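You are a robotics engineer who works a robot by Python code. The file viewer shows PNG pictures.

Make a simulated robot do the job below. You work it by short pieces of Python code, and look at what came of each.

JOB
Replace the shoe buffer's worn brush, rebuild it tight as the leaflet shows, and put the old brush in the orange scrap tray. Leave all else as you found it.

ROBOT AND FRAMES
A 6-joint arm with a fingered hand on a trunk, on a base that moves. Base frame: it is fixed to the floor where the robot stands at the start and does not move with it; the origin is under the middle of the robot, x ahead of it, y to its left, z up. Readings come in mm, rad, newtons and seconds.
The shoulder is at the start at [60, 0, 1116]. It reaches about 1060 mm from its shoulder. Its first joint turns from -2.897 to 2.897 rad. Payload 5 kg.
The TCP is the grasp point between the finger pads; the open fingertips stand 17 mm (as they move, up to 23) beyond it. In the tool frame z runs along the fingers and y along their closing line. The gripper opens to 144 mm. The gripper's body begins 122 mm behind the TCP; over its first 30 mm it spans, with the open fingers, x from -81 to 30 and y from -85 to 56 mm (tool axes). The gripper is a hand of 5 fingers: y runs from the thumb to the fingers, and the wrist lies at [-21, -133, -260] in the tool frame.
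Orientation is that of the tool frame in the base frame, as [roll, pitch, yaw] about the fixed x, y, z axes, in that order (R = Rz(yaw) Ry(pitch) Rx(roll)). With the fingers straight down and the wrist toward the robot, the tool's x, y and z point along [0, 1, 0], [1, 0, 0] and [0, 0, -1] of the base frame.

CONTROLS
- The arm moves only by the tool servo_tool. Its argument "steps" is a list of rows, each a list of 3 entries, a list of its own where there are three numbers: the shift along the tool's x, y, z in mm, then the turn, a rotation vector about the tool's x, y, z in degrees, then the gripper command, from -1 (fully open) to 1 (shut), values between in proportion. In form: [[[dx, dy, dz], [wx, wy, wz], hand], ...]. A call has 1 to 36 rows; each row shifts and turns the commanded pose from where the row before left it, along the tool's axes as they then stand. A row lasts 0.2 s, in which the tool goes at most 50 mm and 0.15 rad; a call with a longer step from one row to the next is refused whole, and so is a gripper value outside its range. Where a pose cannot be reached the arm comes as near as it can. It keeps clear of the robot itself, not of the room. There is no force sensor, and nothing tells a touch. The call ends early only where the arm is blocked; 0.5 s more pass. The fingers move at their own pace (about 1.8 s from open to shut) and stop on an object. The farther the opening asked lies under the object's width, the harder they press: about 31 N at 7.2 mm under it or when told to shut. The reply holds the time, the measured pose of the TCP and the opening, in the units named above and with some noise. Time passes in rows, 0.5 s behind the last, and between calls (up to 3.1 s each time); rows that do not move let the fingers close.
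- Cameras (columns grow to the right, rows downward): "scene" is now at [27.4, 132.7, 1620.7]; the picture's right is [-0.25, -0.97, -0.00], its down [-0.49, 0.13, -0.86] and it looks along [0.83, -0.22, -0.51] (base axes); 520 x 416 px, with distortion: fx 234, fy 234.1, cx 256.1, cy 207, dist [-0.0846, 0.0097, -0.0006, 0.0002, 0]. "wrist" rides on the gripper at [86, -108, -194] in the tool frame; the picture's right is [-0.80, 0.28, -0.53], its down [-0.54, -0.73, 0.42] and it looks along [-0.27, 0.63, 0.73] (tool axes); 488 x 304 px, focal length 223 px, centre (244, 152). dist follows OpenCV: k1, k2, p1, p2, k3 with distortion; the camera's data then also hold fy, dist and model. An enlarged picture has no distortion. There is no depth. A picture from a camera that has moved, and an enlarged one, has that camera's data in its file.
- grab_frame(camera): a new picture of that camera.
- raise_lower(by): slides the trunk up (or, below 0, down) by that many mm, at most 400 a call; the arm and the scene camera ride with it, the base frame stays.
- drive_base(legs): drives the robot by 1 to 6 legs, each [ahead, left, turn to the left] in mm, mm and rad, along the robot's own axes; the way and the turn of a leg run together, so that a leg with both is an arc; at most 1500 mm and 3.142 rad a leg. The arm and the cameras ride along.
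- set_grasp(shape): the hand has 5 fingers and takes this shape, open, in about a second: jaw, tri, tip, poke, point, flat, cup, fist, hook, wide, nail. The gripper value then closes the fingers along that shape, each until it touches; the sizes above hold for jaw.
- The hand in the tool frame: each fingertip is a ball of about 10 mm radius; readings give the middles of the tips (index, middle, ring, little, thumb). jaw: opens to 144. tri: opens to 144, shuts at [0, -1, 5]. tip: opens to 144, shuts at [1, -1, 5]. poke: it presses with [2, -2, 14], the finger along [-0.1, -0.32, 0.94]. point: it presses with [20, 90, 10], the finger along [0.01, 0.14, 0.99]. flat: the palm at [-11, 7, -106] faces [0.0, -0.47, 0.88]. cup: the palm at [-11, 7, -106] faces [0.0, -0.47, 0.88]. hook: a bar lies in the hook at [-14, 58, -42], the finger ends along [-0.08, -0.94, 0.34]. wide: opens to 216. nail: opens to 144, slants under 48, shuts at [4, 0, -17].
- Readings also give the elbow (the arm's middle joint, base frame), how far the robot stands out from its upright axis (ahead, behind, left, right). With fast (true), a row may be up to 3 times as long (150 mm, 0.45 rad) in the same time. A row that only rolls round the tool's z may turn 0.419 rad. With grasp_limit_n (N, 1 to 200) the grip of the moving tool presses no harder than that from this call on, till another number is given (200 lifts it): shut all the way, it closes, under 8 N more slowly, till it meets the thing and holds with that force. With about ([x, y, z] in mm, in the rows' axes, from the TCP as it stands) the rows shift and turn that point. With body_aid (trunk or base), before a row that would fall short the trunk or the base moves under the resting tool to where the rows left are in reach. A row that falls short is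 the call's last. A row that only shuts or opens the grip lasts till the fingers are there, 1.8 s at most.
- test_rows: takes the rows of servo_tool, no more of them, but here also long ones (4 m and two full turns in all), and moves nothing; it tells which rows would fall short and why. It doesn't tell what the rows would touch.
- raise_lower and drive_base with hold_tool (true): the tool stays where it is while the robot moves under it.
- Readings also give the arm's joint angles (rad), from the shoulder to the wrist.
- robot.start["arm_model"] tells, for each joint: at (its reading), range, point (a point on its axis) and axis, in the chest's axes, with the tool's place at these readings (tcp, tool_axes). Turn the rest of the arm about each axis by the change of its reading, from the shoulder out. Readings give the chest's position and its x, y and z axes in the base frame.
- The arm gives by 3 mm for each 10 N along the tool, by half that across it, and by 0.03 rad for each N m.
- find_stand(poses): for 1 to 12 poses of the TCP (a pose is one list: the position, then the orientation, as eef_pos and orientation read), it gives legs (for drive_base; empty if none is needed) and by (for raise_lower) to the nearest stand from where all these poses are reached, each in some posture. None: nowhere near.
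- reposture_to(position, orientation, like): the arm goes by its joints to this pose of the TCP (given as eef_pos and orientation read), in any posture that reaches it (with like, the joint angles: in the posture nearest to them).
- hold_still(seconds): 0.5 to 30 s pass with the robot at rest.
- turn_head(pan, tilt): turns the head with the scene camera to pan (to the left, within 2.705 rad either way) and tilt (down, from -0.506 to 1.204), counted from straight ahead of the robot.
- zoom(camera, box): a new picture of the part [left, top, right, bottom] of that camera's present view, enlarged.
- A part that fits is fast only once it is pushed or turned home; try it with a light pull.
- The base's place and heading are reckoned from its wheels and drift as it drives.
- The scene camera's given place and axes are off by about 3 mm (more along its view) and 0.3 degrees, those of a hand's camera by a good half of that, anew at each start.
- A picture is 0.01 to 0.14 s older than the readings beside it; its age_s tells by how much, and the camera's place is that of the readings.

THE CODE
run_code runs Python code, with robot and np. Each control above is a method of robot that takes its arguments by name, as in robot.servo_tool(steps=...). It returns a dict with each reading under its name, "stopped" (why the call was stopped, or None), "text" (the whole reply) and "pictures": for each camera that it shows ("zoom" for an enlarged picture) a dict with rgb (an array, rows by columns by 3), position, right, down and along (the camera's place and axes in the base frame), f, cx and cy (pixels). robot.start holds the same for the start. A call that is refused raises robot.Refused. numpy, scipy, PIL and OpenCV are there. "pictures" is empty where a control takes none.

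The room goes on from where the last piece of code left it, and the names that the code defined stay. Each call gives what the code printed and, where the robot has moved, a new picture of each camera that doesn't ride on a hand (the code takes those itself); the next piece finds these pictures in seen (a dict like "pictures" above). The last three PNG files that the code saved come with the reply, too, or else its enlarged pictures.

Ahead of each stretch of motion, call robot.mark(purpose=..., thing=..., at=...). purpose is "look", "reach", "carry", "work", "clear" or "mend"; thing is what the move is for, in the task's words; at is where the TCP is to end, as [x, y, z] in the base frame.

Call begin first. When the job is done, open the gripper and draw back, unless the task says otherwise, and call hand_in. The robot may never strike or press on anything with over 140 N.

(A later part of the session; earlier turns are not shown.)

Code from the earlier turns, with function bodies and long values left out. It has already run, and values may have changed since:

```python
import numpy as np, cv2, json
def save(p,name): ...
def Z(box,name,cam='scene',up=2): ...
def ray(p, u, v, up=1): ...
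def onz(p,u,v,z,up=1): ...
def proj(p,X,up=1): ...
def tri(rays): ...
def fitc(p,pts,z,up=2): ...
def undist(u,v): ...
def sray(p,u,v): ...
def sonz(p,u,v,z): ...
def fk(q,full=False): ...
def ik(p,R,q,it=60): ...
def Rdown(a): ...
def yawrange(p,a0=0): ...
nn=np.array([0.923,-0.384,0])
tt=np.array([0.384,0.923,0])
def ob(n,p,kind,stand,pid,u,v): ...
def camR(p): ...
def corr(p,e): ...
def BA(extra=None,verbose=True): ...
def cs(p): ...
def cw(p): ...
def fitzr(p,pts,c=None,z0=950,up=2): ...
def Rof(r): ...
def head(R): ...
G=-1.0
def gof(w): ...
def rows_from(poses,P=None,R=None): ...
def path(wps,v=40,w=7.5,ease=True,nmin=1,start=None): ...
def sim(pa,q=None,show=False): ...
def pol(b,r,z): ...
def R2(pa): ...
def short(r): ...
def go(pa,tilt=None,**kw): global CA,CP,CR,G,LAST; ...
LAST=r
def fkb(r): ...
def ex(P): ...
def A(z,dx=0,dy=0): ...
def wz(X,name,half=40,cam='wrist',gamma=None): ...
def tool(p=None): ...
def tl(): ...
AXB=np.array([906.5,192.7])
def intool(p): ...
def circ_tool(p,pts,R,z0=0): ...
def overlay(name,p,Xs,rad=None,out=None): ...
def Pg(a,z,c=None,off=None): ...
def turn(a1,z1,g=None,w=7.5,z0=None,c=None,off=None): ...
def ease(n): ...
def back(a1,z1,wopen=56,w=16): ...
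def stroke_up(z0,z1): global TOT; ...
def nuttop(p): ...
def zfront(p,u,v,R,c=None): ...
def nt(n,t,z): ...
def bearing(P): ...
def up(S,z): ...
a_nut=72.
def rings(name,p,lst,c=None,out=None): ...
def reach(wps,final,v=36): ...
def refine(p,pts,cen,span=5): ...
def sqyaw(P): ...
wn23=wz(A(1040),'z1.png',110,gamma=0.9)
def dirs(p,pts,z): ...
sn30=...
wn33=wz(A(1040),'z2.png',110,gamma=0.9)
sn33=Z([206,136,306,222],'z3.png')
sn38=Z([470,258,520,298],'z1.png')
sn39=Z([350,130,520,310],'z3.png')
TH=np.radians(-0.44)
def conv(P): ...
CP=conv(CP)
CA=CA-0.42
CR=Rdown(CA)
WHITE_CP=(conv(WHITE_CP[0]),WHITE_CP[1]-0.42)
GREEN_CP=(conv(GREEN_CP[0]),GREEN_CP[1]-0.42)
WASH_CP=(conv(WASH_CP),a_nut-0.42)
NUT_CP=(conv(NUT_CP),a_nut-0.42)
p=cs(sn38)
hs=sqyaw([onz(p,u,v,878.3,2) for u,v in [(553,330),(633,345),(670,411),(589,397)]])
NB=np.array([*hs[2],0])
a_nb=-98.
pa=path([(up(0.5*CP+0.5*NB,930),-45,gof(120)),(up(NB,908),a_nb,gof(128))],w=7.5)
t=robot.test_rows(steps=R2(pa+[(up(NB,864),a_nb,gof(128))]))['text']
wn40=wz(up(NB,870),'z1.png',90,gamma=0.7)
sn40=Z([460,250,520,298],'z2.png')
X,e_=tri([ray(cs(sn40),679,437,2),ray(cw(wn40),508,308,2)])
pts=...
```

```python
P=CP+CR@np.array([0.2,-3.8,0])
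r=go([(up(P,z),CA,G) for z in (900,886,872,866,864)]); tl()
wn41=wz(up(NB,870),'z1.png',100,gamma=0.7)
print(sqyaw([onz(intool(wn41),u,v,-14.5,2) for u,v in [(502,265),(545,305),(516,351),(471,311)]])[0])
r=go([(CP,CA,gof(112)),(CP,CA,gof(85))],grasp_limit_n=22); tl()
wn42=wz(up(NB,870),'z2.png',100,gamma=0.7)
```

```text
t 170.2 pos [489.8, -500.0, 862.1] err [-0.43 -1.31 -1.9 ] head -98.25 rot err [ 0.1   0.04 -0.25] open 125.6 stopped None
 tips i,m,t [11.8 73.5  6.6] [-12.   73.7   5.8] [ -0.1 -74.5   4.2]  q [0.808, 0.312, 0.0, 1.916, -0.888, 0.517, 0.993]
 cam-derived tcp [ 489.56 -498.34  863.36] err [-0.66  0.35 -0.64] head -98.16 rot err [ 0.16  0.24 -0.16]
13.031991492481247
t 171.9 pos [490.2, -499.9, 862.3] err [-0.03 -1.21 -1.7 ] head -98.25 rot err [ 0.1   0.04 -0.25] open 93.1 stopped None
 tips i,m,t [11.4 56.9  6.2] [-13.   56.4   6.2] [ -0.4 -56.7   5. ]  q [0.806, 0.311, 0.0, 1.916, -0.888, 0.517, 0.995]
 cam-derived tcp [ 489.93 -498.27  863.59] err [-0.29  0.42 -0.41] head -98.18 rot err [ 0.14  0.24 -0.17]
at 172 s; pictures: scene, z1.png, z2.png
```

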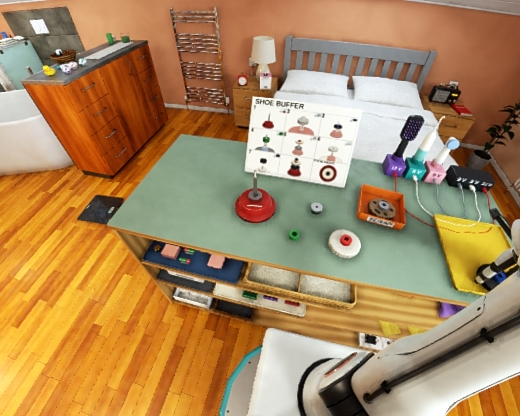

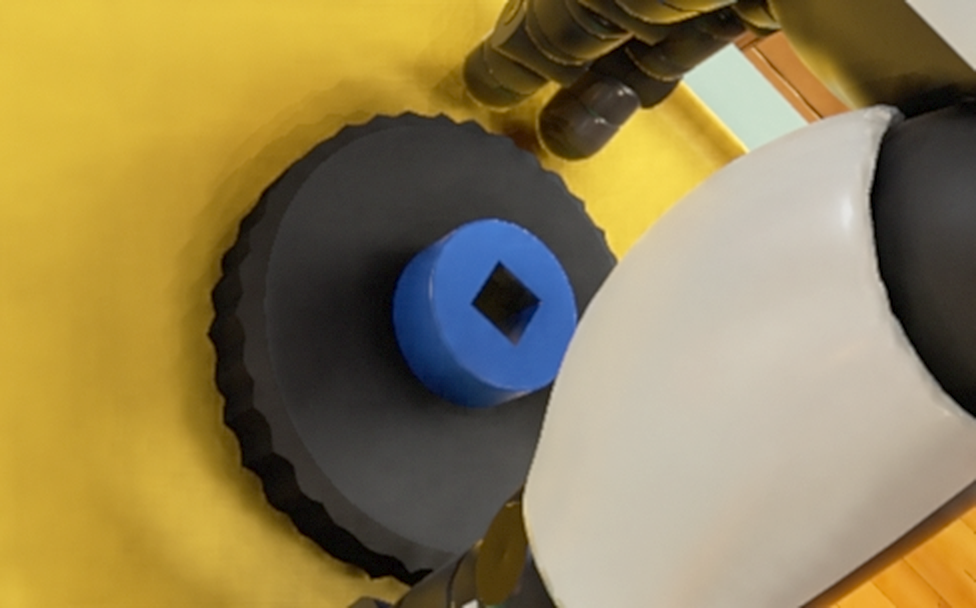

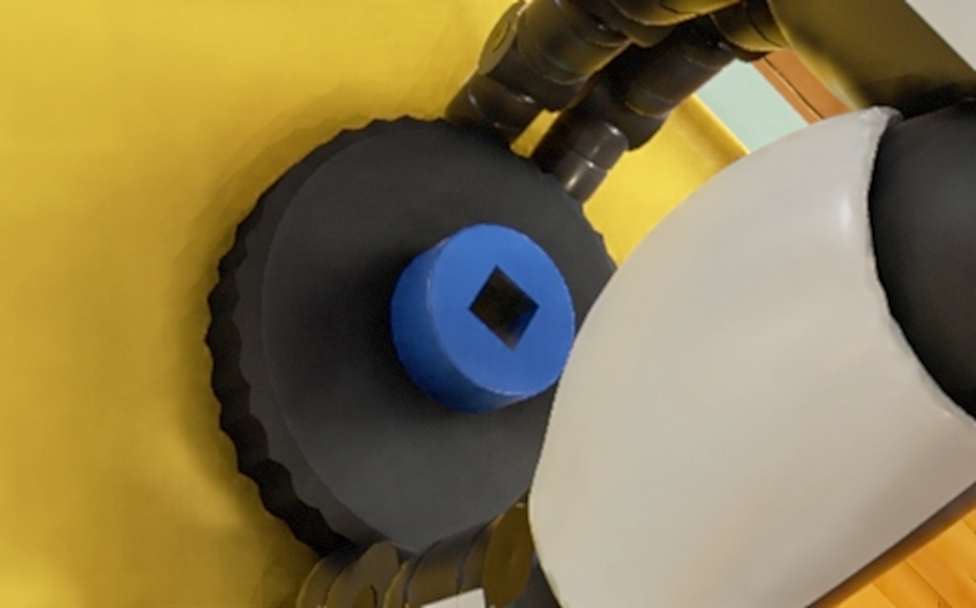

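```python
robot.mark(purpose='carry',thing="new brush",at=[908.5,191.5,927])
PS=np.array([908.3,191.8,0])
pa=[(up(CP,z),CA,G) for z in (868,880)]
pa+=path([(pol(-72,622,935),-95,G),(pol(-55,575,1020),-48,G),(pol(-28,555,1055),12,G),(pol(-3,580,1060),68,G),(up(PS,1052),90,G)],v=42,w=7.6,start=pa[-1])
pa+=[(up(PS,1045),90,G)]
t=robot.test_rows(steps=R2(pa))['text']; print(t); print(len(pa),sim(pa))
for p_,a_,g_ in pa: print(p_,round(a_),round(p_@nn),round(p_@tt))
if t.startswith('every') and len(pa)<=36:
    r=go(pa); tl()
    wn43=wz(A(1045),'z1.png',100,gamma=0.7); sn43=Z([230,142,282,184],'z2.png')
```

```text
every row is in reach
fingertips at the last pose, as now bent (base frame): [[897.0, 248.0, 1037.0], [922.0, 247.0, 1037.0], [944.0, 181.0, 1126.0], [960.0, 180.0, 1135.0], [909.0, 134.0, 1040.0]]
33 (array([-0.33,  0.52,  0.  ,  1.15,  0.06,  1.85, -2.27]), np.float64(0.21465916115056))
[ 490.23 -498.69  868.  ] -98 644 -272
[ 490.23 -498.69  880.  ] -98 644 -272
[ 492.97 -498.05  897.03] -97 646 -270
[ 499.84 -495.15  927.66] -96 651 -265
[ 512.04 -488.69  949.17] -92 660 -254
[ 528.91 -476.64  966.52] -87 671 -237
[ 549.21 -460.06  981.23] -80 684 -214
[ 571.64 -440.31  993.61] -72 697 -187
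[ 594.89 -418.68 1003.91] -64 710 -158
[ 617.65 -396.53 1012.42] -56 722 -129
[ 638.6  -375.16 1019.42] -49 733 -101
[ 658.17 -354.29 1025.5 ] -42 744 -74
[ 678.13 -332.24 1031.2 ] -35 753 -46
[ 698.18 -309.13 1036.45] -28 763 -17
[ 718.03 -285.14 1041.2 ] -21 772 13
[ 737.36 -260.4  1045.38] -14 781 43
[ 755.89 -235.08 1048.93] -7 788 73
[ 773.3  -209.33 1051.8 ] 0 794 104
[ 789.28 -183.31 1053.91] 7 799 134
[ 803.59 -157.17 1055.23] 13 802 164
[ 817.01 -130.98 1056.23] 20 804 193
[ 829.91 -104.58 1057.16] 27 806 222
[ 842.19  -77.73 1057.98] 34 807 252
[ 853.74  -50.22 1058.68] 41 807 281
[ 864.45  -21.84 1059.25] 48 806 312
[ 874.23    7.65 1059.67] 55 804 343
[ 882.95   38.47 1059.92] 62 800 375
[ 890.53   70.83 1059.99] 69 795 407
[ 897.1   106.02 1058.73] 75 787 442
[ 902.76  144.01 1056.01] 82 778 480
[ 906.61  175.71 1053.34] 87 769 510
[ 908.3  191.8 1052. ] 90 765 526
[ 908.3  191.8 1045. ] 90 765 526
t 179.5 pos [910.5, 191.7, 1042.5] err [ 2.2 -0.1 -2.5] head 90.09 rot err [ 0.15 -0.11  0.09] open 91.7 stopped None
 tips i,m,t [12.9 56.4  6.6] [-12.5  55.4   6. ] [ -0.2 -56.8   4.6]  q [-0.326, 0.517, 0.0, 1.157, 0.061, 1.852, -2.274]
 cam-derived tcp [ 910.18  192.04 1044.14] err [ 1.88  0.24 -0.86] head 90.06 rot err [ 0.25 -0.18  0.06]
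at 180 s; pictures: scene, z1.png, z2.png
```

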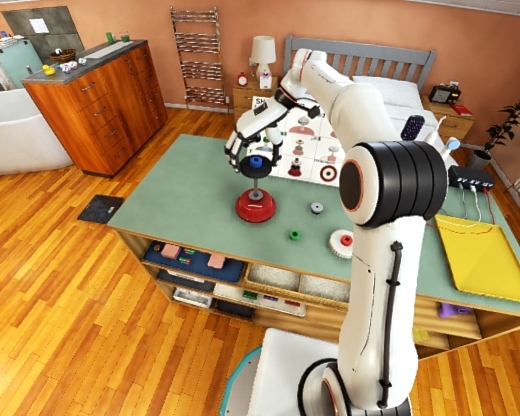

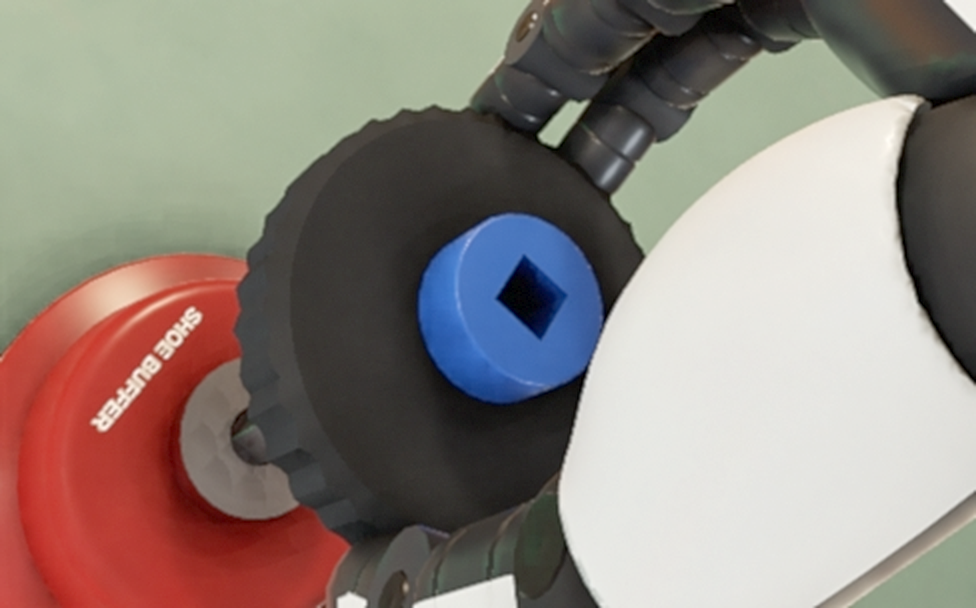

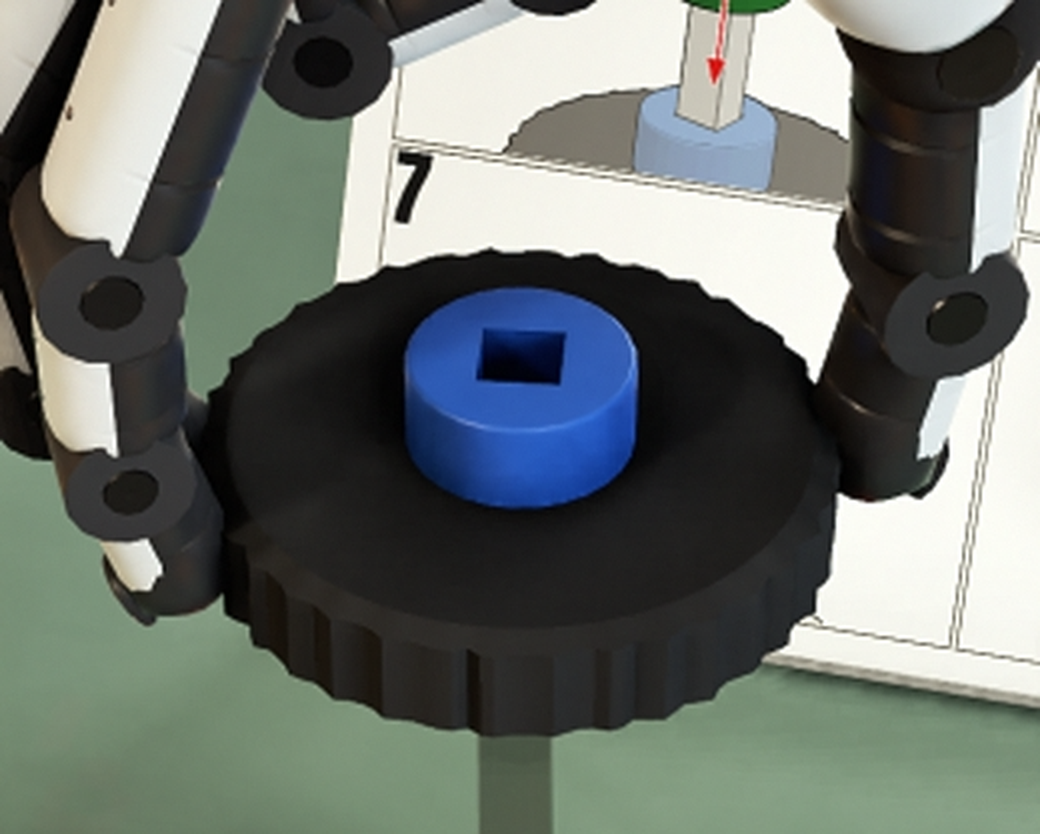

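```python
def lat(p,uv_part,uv_ref,Pn):
    """horizontal normal of the sight plane, and the part's offset from the reference along it"""
    o,d1=ray(p,*uv_part,2); _,d0=ray(p,*uv_ref,2)
    h=d0[:2]/np.linalg.norm(d0[:2]); n=np.array([-h[1],h[0]]); D=np.linalg.norm(Pn[:2]-o[:2])
    return n,D*(d1[:2]@n)/(d1[:2]@h)
def offs(ps,us,rs,pw,uw,rw):
    n1,e1=lat(cs(ps),us,rs,A(0)); n2,e2=lat(cw(pw),uw,rw,A(0)); print('lateral head %.2f wrist %.2f'%(e1,e2))
    return np.linalg.solve(np.array([n1,n2]),[e1,e2])
# the flange's centre in the wrist picture
pts=refine(wn43,[(179,440),(186,400),(207,372),(235,358),(188,478),(215,507),(250,519),(285,513)],np.array([252,437]),3)
fc,e_=fitc(cw(wn43),pts,905.3); print('flange',fc,e_)
uvf=proj(cw(wn43),[fc[0],fc[1],905.3],2); print(uvf)
print(offs(sn43,(521,356),(515,800),wn43,(531,297),uvf))
print(sqyaw([onz(intool(wn43),u,v,-14.5,2) for u,v in [(525,254),(567,293),(540,340),(496,299)]]))
print(sqyaw([onz(cs(sn43),u,v,1058,2) for u,v in [(483,328),(565,332),(561,384),(477,380)]]))
# the same for the worn brush as it came off
pts=refine(wn33,[(229,425),(236,392),(255,365),(285,352),(238,462),(262,487),(297,497),(330,488)],np.array([297,425]),3)
fo,e_=fitc(cw(wn33),pts,905.3); print('flange',fo,e_)
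print(offs(sn33,(520,209),(517,520),wn33,(559,291),proj(cw(wn33),[fo[0],fo[1],905.3],2)))
```

```text
flange [909.06 193.07  24.33] 0.04550940672713111
[258.39 434.35]
lateral head -0.85 wrist -0.95
[ 0.49 -0.93]
(np.float64(12.561191480111168), array([12.34, 13.18, 12.44, 13.06]), array([0.5 , 0.31]))
(np.float64(-12.18384548770563), array([12.79, 13.03, 12.94, 13.07]), array([907.61, 192.01]))
flange [909.01 190.02  24.3 ] 0.0812772422614998
lateral head -0.83 wrist -1.01
[ 0.56 -0.92]
at 180 s; pictures: none, as the robot has not moved
```

```python
robot.mark(purpose='work',thing="new brush",at=[909,192.5,926])
PS=np.array([909.0,192.6,0])
r=go([(up(PS,z),89.8,G) for z in (1040,1033,1025,1017,1011,1006,1001,997)]); tl()
wn44=wz(A(997),'z1.png',100,gamma=0.7); sn44=Z([230,155,282,197],'z2.png')
```

```text
t 181.4 pos [909.8, 191.6, 994.5] err [ 0.8 -1.  -2.5] head 89.56 rot err [ 0.09  0.17 -0.24] open 90.0 stopped None
 tips i,m,t [12.4 55.9  5.3] [-11.6  54.7   6.6] [  1.2 -57.3   3.7]  q [-0.33, 0.524, 0.0, 1.257, 0.124, 1.728, -2.274]
 cam-derived tcp [909.28 193.07 996.28] err [ 0.28  0.47 -0.72] head 89.73 rot err [ 0.14  0.13 -0.07]
at 181 s; pictures: scene, z1.png, z2.png
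```

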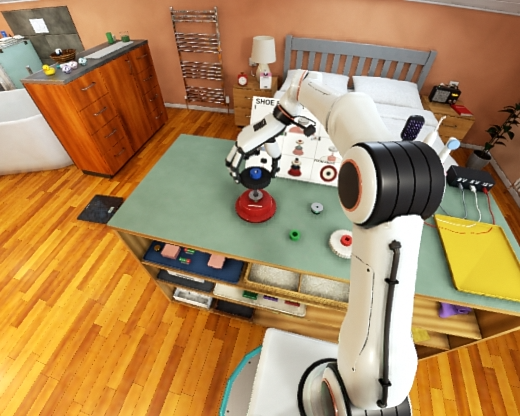

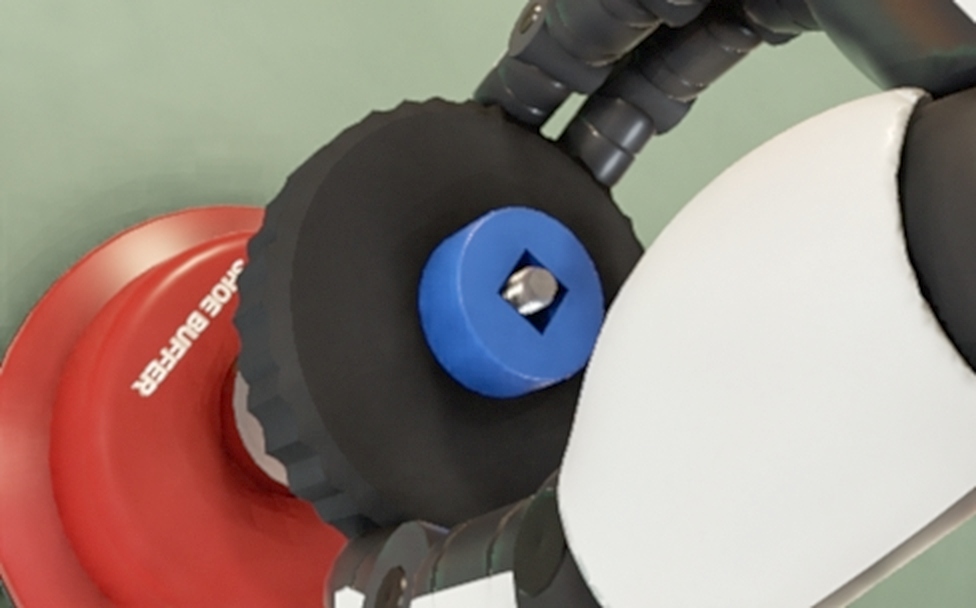

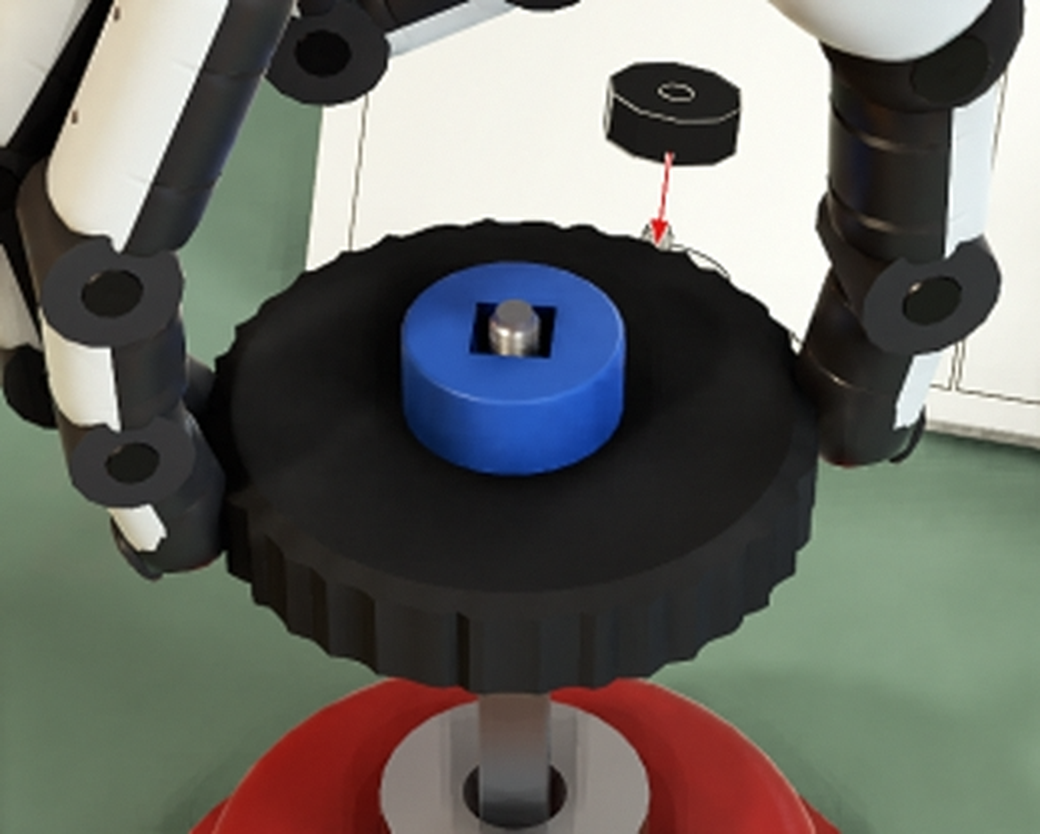

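```python
r=go([(up(PS,z),89.8,G) for z in (992,982,969,956,944,934,928,924.5)]); tl()
wn45=wz(A(927),'z1.png',100,gamma=0.7); sn45=Z([218,164,294,226],'z2.png')
```

```text
t 183.3 pos [908.5, 192.0, 926.0] err [-0.5 -0.6  1.5] head 89.45 rot err [ 0.03  0.06 -0.35] open 90.6 stopped None
 tips i,m,t [11.6 56.   5.9] [-11.6  54.7   6.6] [  0.  -57.    4.1]  q [-0.33, 0.564, 0.0, 1.37, 0.209, 1.566, -2.302]
 cam-derived tcp [909.96 191.52 927.48] err [ 0.96 -1.08  2.98] head 89.46 rot err [ 0.07 -0.1  -0.34]
at 183 s; pictures: scene, z1.png, z2.png
```

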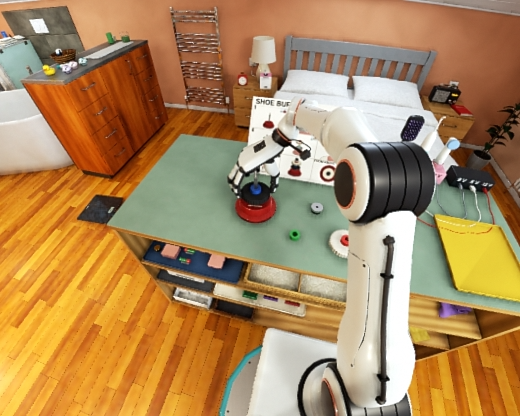

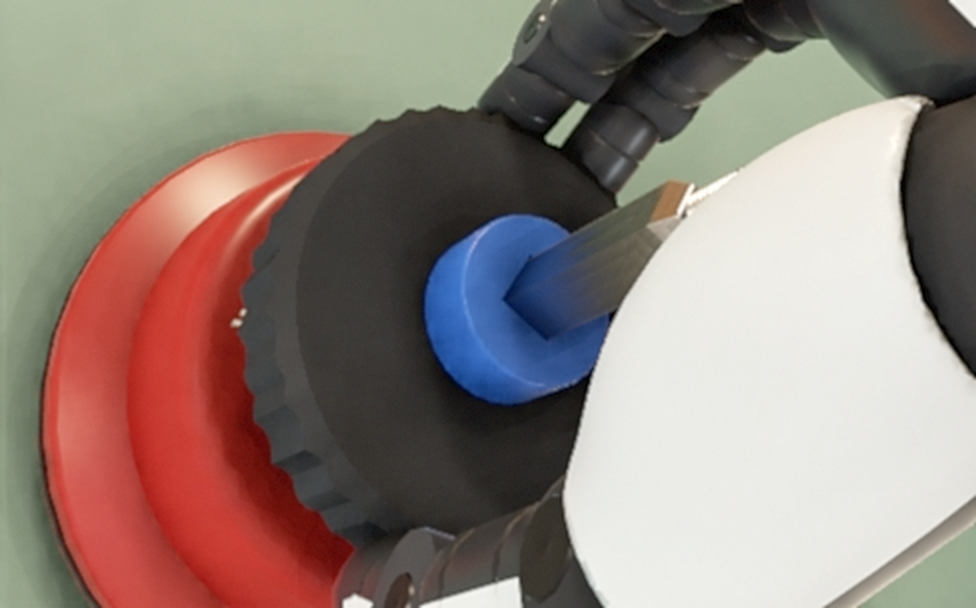

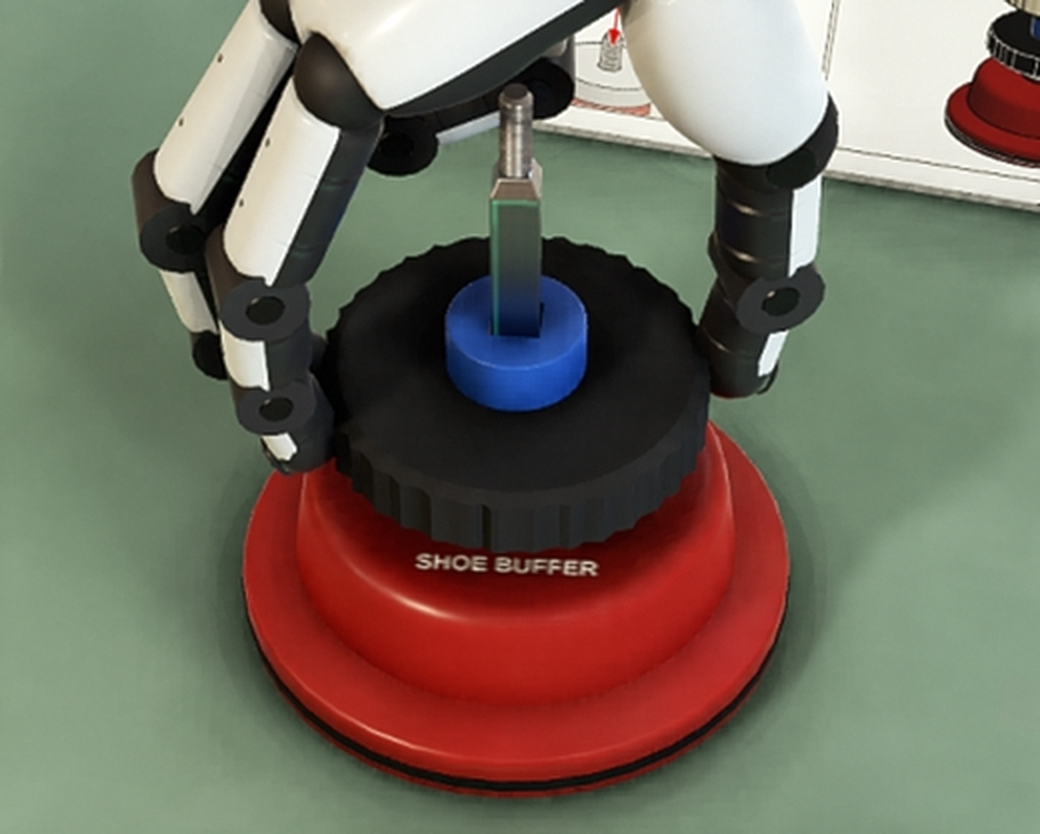

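```python
robot.mark(purpose='clear',thing="new brush",at=[909,192.5,1040])
r=go([(up(PS,926),CA,gof(100)),(up(PS,926),CA,gof(124))])
sn46=Z([218,164,294,226],'z1.png')
robot.mark(purpose='reach',thing="green spacer",at=[761,75.5,858])
PGR=np.array([761.0,75.3,0]); a_gr=77.6
mid=0.45*A(0)+0.55*PGR
pa=reach([(up(PS,1000),CA,gof(122)),(up(PS,1038)+[-10,-8,0],89,gof(116)),(up(mid,1030),83,gof(90)),(up(PGR,935),a_gr,gof(60)),(up(PGR,888),a_gr,gof(54))],[872,863,858.8])
for p_,a_,g_ in pa: print(p_,round(a_),round(np.linalg.norm(p_[:2]-AXB)),round(72*(1-g_)))
```

```text
t 184.9 pos [909.2, 192.5, 923.2] err [ 0.2 -0.1 -2.8] head 89.45 rot err [ 0.09  0.06 -0.35] open 124.9 stopped None
 tips i,m,t [11.2 72.1  5.9] [-12.1  72.1   5.5] [ -0.1 -74.7   4. ]  q [-0.33, 0.564, 0.0, 1.374, 0.211, 1.566, -2.304]
[909.   192.6  941.01] 90 3 124
[909.   192.6  970.44] 90 3 123
[ 908.62  192.29 1007.03] 90 2 122
[ 897.88  183.71 1037.99] 89 12 115
[ 872.05  163.63 1036.3 ] 87 45 106
[ 838.53  137.61 1032.3 ] 84 87 95
[ 812.94  117.32 1023.72] 82 120 85
[787.89  97.13 999.57] 80 152 75
[768.16  81.12 966.23] 78 178 66
[761.    75.3  932.23] 78 187 60
[761.    75.3  903.49] 78 187 56
[761.   75.3 888. ] 78 187 54
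[761.   75.3 872. ] 78 187 54
[761.   75.3 863. ] 78 187 54
[761.   75.3 858.8] 78 187 54
at 185 s; pictures: scene, z1.png
```

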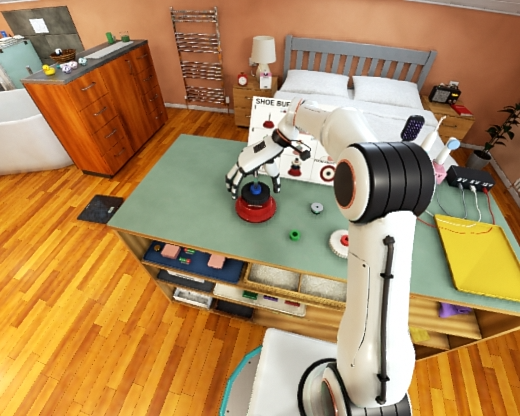

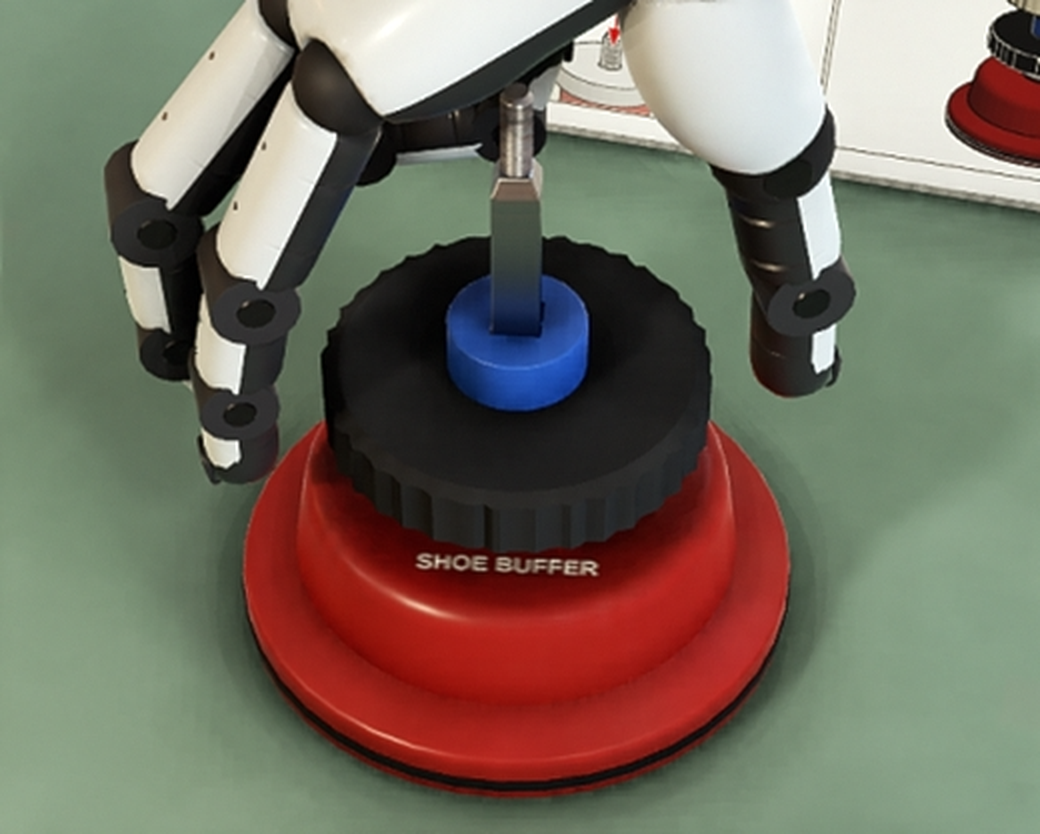

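```python
pa[-1]=(up(PGR,860),a_gr,gof(50))
r=go(pa); tl()
wn47=wz(up(PGR,855),'z1.png',50,gamma=0.9); sn47=wz(up(PGR,855),'z2.png',20,'scene')
```

```text
t 188.3 pos [760.4, 76.3, 859.3] err [-0.6  1.  -0.7] head 77.70 rot err [-0.02  0.06  0.1 ] open 49.3 stopped None
 tips i,m,t [11.7 35.6  5.6] [-12.5  34.9   6.2] [ -0.5 -36.2   3.8]  q [-0.052, 0.258, 0.0, 2.002, 0.368, 1.304, -2.477]
 cam-derived tcp [761.79  75.12 859.9 ] err [ 0.79 -0.18 -0.1 ] head 77.68 rot err [-0.    0.05  0.08]
at 188 s; pictures: scene, z1.png, z2.png
```

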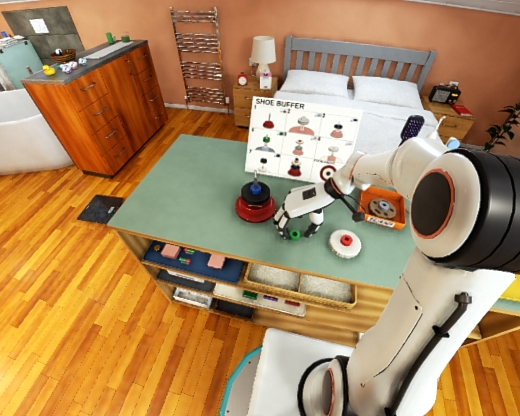

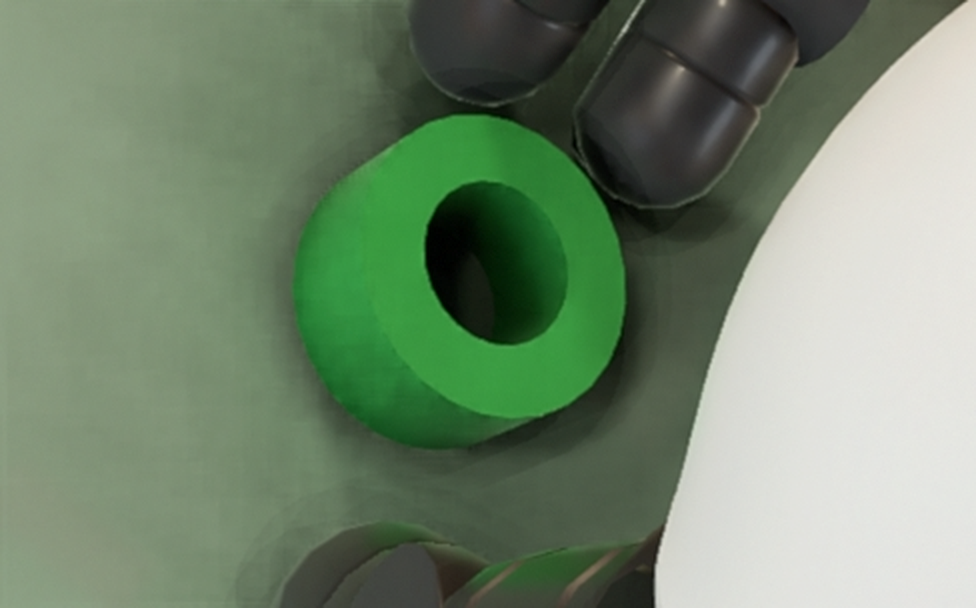

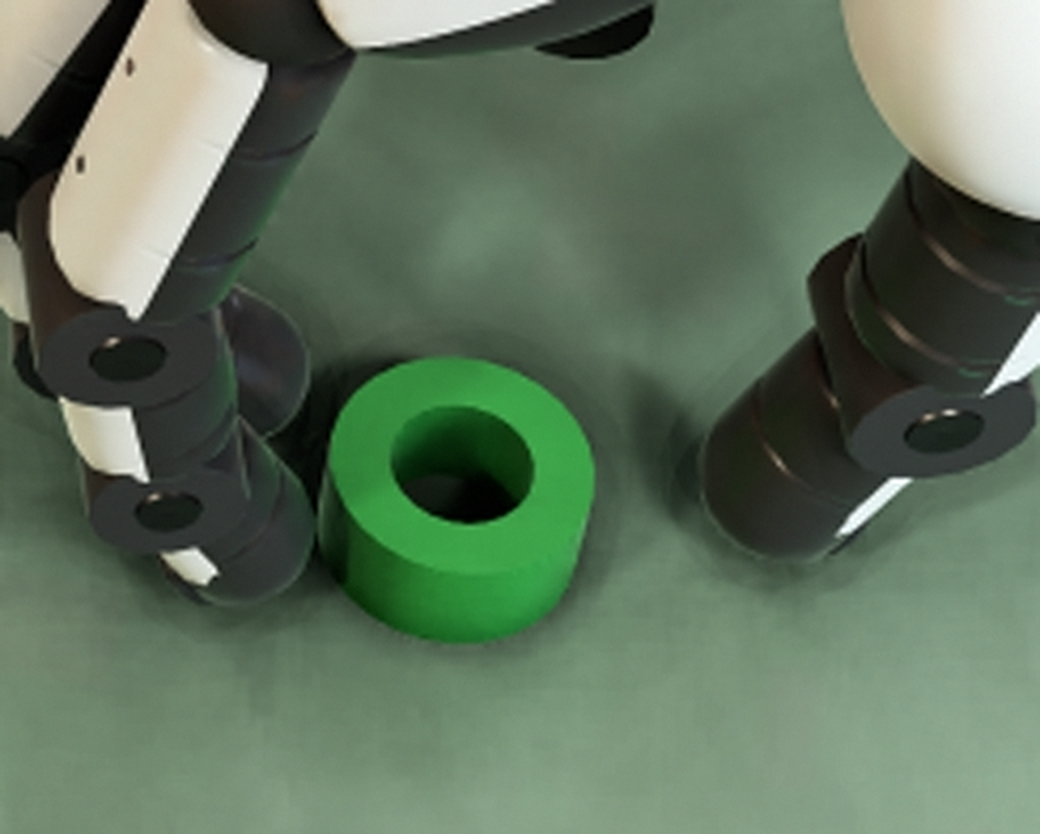

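```python
pts=refine(wn47,[(405,137),(470,114),(535,133),(590,183),(620,248),(622,325),(595,385),(518,418),(458,402),(410,360)],np.array([495,265]),4)
GT,e_=circ_tool(wn47,pts,17.1); print(GT,e_)
print(onz(cs(sn30),507,463,854,2),onz(cs(sn47),463,464,854,2))
ft=np.array(r['fingertips'])[[0,1,4]]
overlay('z2.png',cs(sn47),[np.array([761,75.7,859.6])+Rof(r)@f for f in ft],10)
```

```text
[0.95 5.76 5.68] 0.10591014566719181
[757.6  76.5 854. ] [758.39  82.14 854.  ]
at 188 s; pictures: z2.png
```

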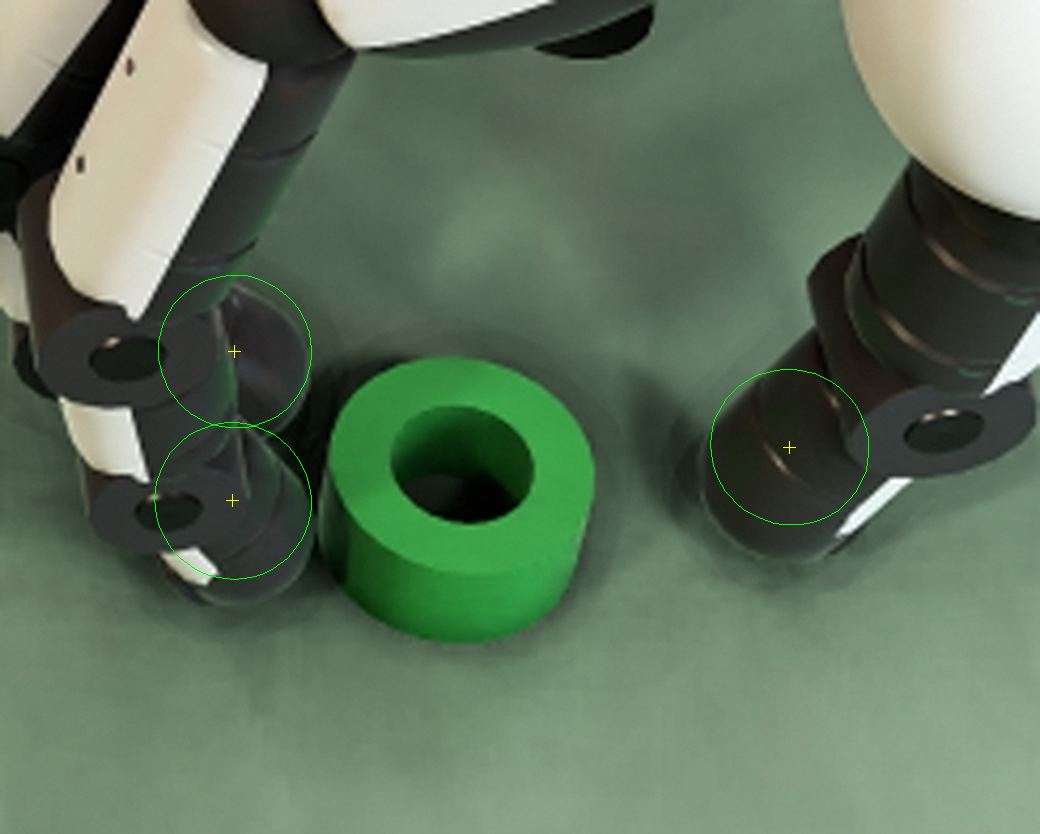

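```python
P=CP+CR@np.array([1.3,4.6,0]); P[2]=858.3
r=go([(up(P,859.3),CA,gof(46)),(P,CA,gof(40)),(P,CA,gof(18))],grasp_limit_n=12); tl()
wn48=wz(up(P,855),'z1.png',50,gamma=0.9)
robot.mark(purpose='carry',thing="green spacer",at=[909,191,961])
r=go([(up(P,z),CA,G) for z in (864,874)]); tl()
wn49=wz(up(P,870),'z2.png',50,gamma=0.9); sn49=wz(up(P,868),'z3.png',20,'scene')
```

```text
t 189.8 pos [760.9, 80.1, 857.7] err [ 0.18  0.03 -0.6 ] head 77.70 rot err [-0.05 -0.05  0.1 ] open 28.4 stopped None
 tips i,m,t [12.7 23.2  5.5] [-13.1  22.6   4. ] [  0.2 -22.6   2.4]  q [-0.061, 0.257, 0.0, 2.007, 0.377, 1.293, -2.471]
 cam-derived tcp [761.14  79.87 858.15] err [ 0.43 -0.2  -0.15] head 77.74 rot err [ 0.07 -0.08  0.14]
t 191.4 pos [761.2, 79.8, 872.5] err [ 0.48 -0.27 -1.5 ] head 77.70 rot err [-0.05 -0.05  0.1 ] open 26.8 stopped None
 tips i,m,t [12.4 22.9  6.3] [-12.7  20.6   4.7] [ -0.3 -22.9   3.6]  q [-0.061, 0.236, 0.0, 1.995, 0.354, 1.323, -2.457]
 cam-derived tcp [761.26  79.28 873.5 ] err [ 0.54 -0.8  -0.5 ] head 77.69 rot err [ 0.13 -0.    0.09]
at 191 s; pictures: scene, z1.png, z2.png, z3.png
```

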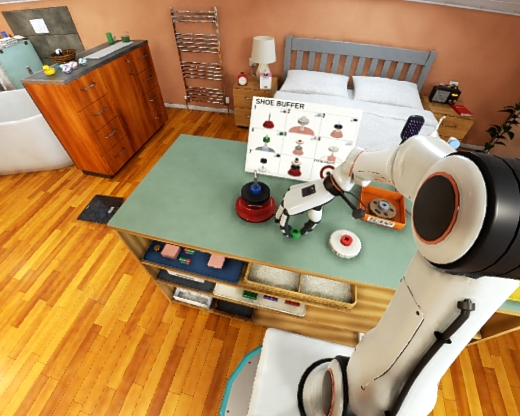

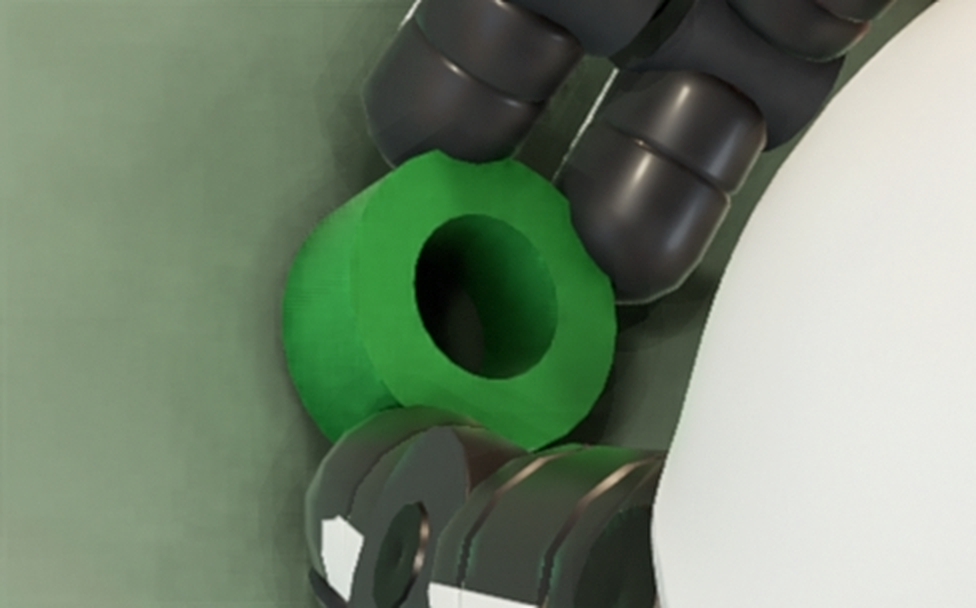

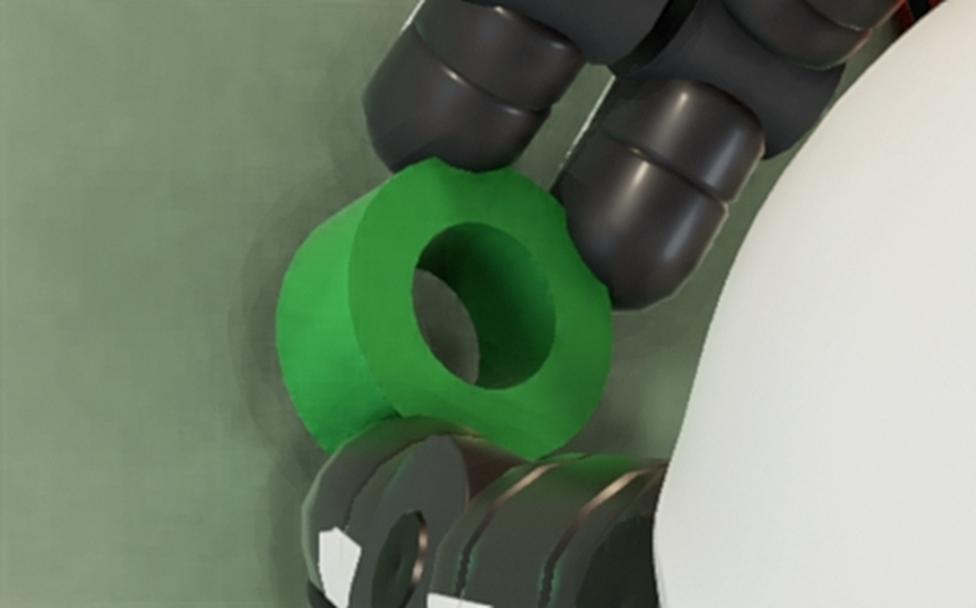

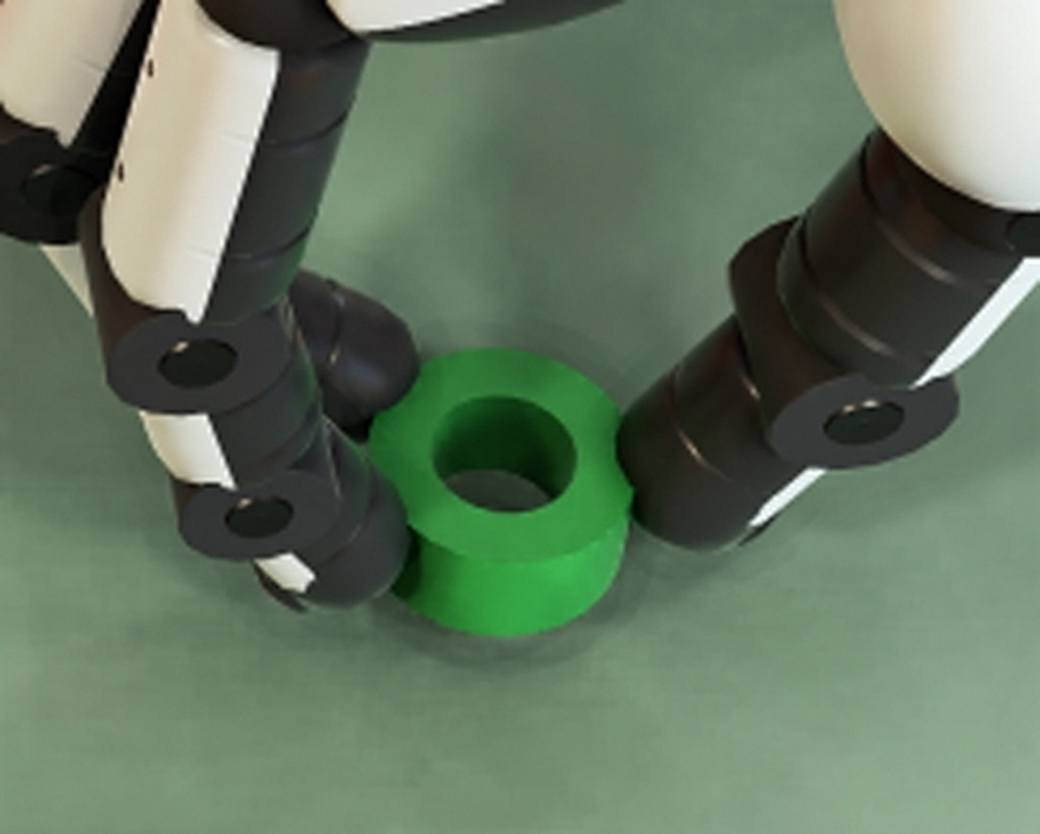

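```python
PS=np.array([908.6,191.3,0])
mid=0.45*A(0)+0.55*CP
pa=reach([(up(CP,935),CA,G),(up(mid,1030),83,G),(up(PS,1054)+[-22,-17,0],88.5,G),(up(PS,1050),90,G)],[1044],v=34)
for p_,a_,g_ in pa: print(p_,round(a_),round(np.linalg.norm(p_[:2]-AXB)))
r=go(pa); tl()
wn50=wz(A(1025),'z1.png',80,gamma=0.9); sn50=Z([236,148,276,180],'z2.png')
```

```text
[760.72  80.07 888.95] 78 184
[760.72  80.07 917.37] 78 184
[762.46  81.44 948.95] 78 182
[776.34  92.32 979.45] 79 164
[ 798.64  109.64 1006.77] 81 136
[ 822.78  128.09 1027.54] 83 106
[ 847.35  146.   1042.47] 85 75
[ 875.6   166.18 1052.86] 88 41
[ 897.63  182.73 1052.91] 89 13
[ 908.6  191.3 1050. ] 90 3
[ 908.6  191.3 1044. ] 90 3
t 194.5 pos [908.4, 191.0, 1040.5] err [-0.2 -0.3 -3.5] head 89.79 rot err [ 0.03 -0.   -0.21] open 25.9 stopped None
 tips i,m,t [12.4 22.9  6.3] [-12.5  19.2   4.6] [  0.4 -23.9   4.8]  q [-0.328, 0.51, 0.0, 1.169, 0.065, 1.84, -2.267]
 cam-derived tcp [ 908.15  191.02 1041.11] err [-0.45 -0.28 -2.89] head 89.83 rot err [ 0.02  0.02 -0.17]
at 195 s; pictures: scene, z1.png, z2.png
```

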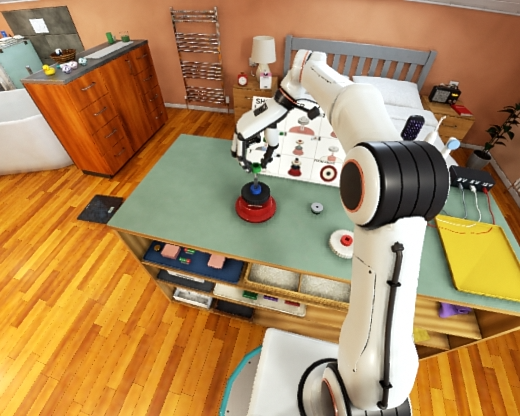

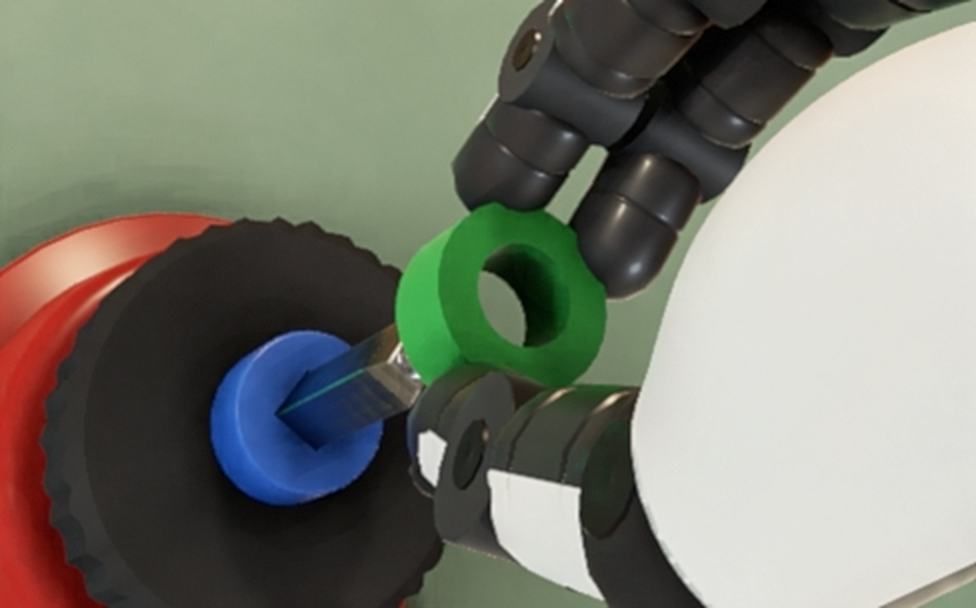

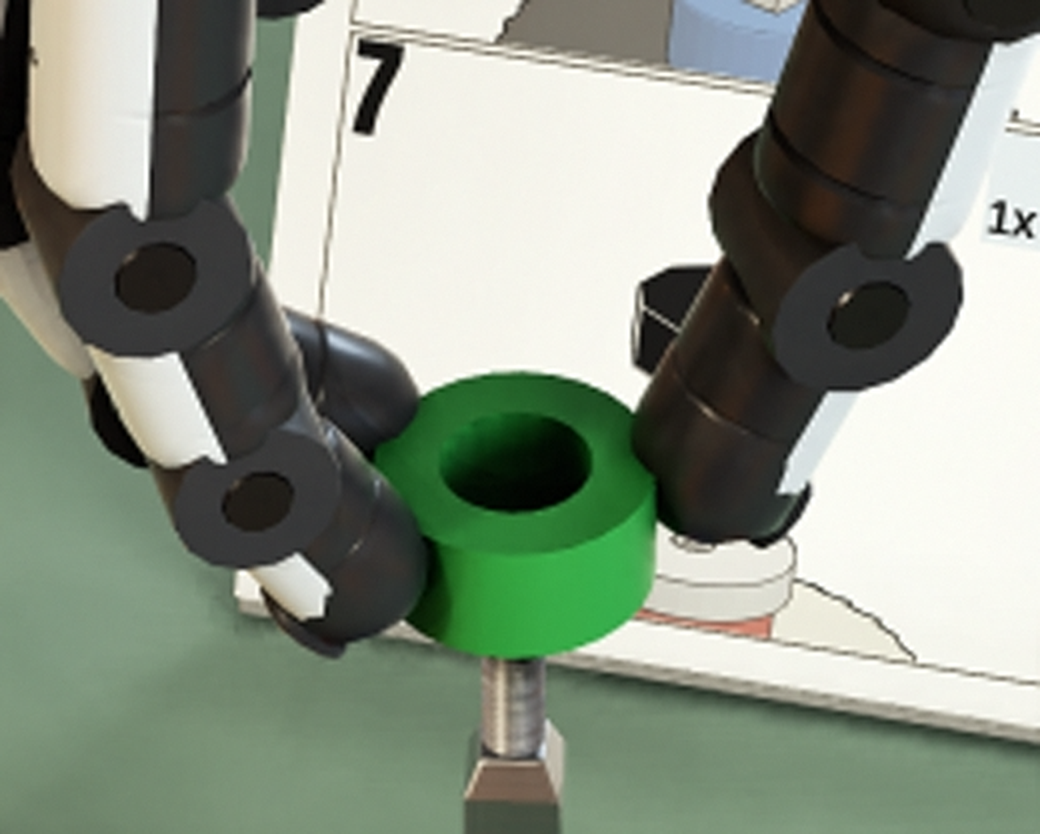

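```python
pts=refine(wn50,[(238,405),(245,368),(268,342),(300,331),(335,337),(250,450),(280,484),(315,496),(350,486),(375,455)],np.array([310,412]),3)
hc,e_=fitc(cw(wn50),pts,941.3); print(hc,e_)
o=offs(sn50,(516,462),(513,700),wn50,(524,296),proj(cw(wn50),[hc[0],hc[1],941.3],2)); print(o)
if np.abs(o).max()<2.5:
    PS=CP-[o[0],o[1],0]+[0.3,0,0]
    robot.mark(purpose='work',thing="green spacer",at=[float(PS[0]),float(PS[1]),961])
    r=go([(up(PS,z),90,G) for z in (1038,1029,1020,1013,1007,1000,990,979,970,965)]); tl()
    wn51=wz(A(957),'z1.png',60,gamma=0.9); sn51=Z([236,166,276,198],'z2.png')
```

```text
[908.46 191.6   18.08] 0.7497538427095414
lateral head -0.32 wrist 0.85
[-1.2  -0.15]
t 197.0 pos [909.8, 190.5, 964.5] err [-0.3  -0.95 -0.5 ] head 89.68 rot err [-0.09  0.   -0.32] open 26.0 stopped None
 tips i,m,t [12.4 22.9  6.3] [-12.5  19.2   4.6] [ -0.2 -23.9   3.7]  q [-0.328, 0.541, 0.0, 1.314, 0.161, 1.653, -2.29]
 cam-derived tcp [910.09 190.17 964.46] err [-0.01 -1.28 -0.54] head 89.85 rot err [ 0.03  0.   -0.15]
at 197 s; pictures: scene, z1.png, z2.png
```

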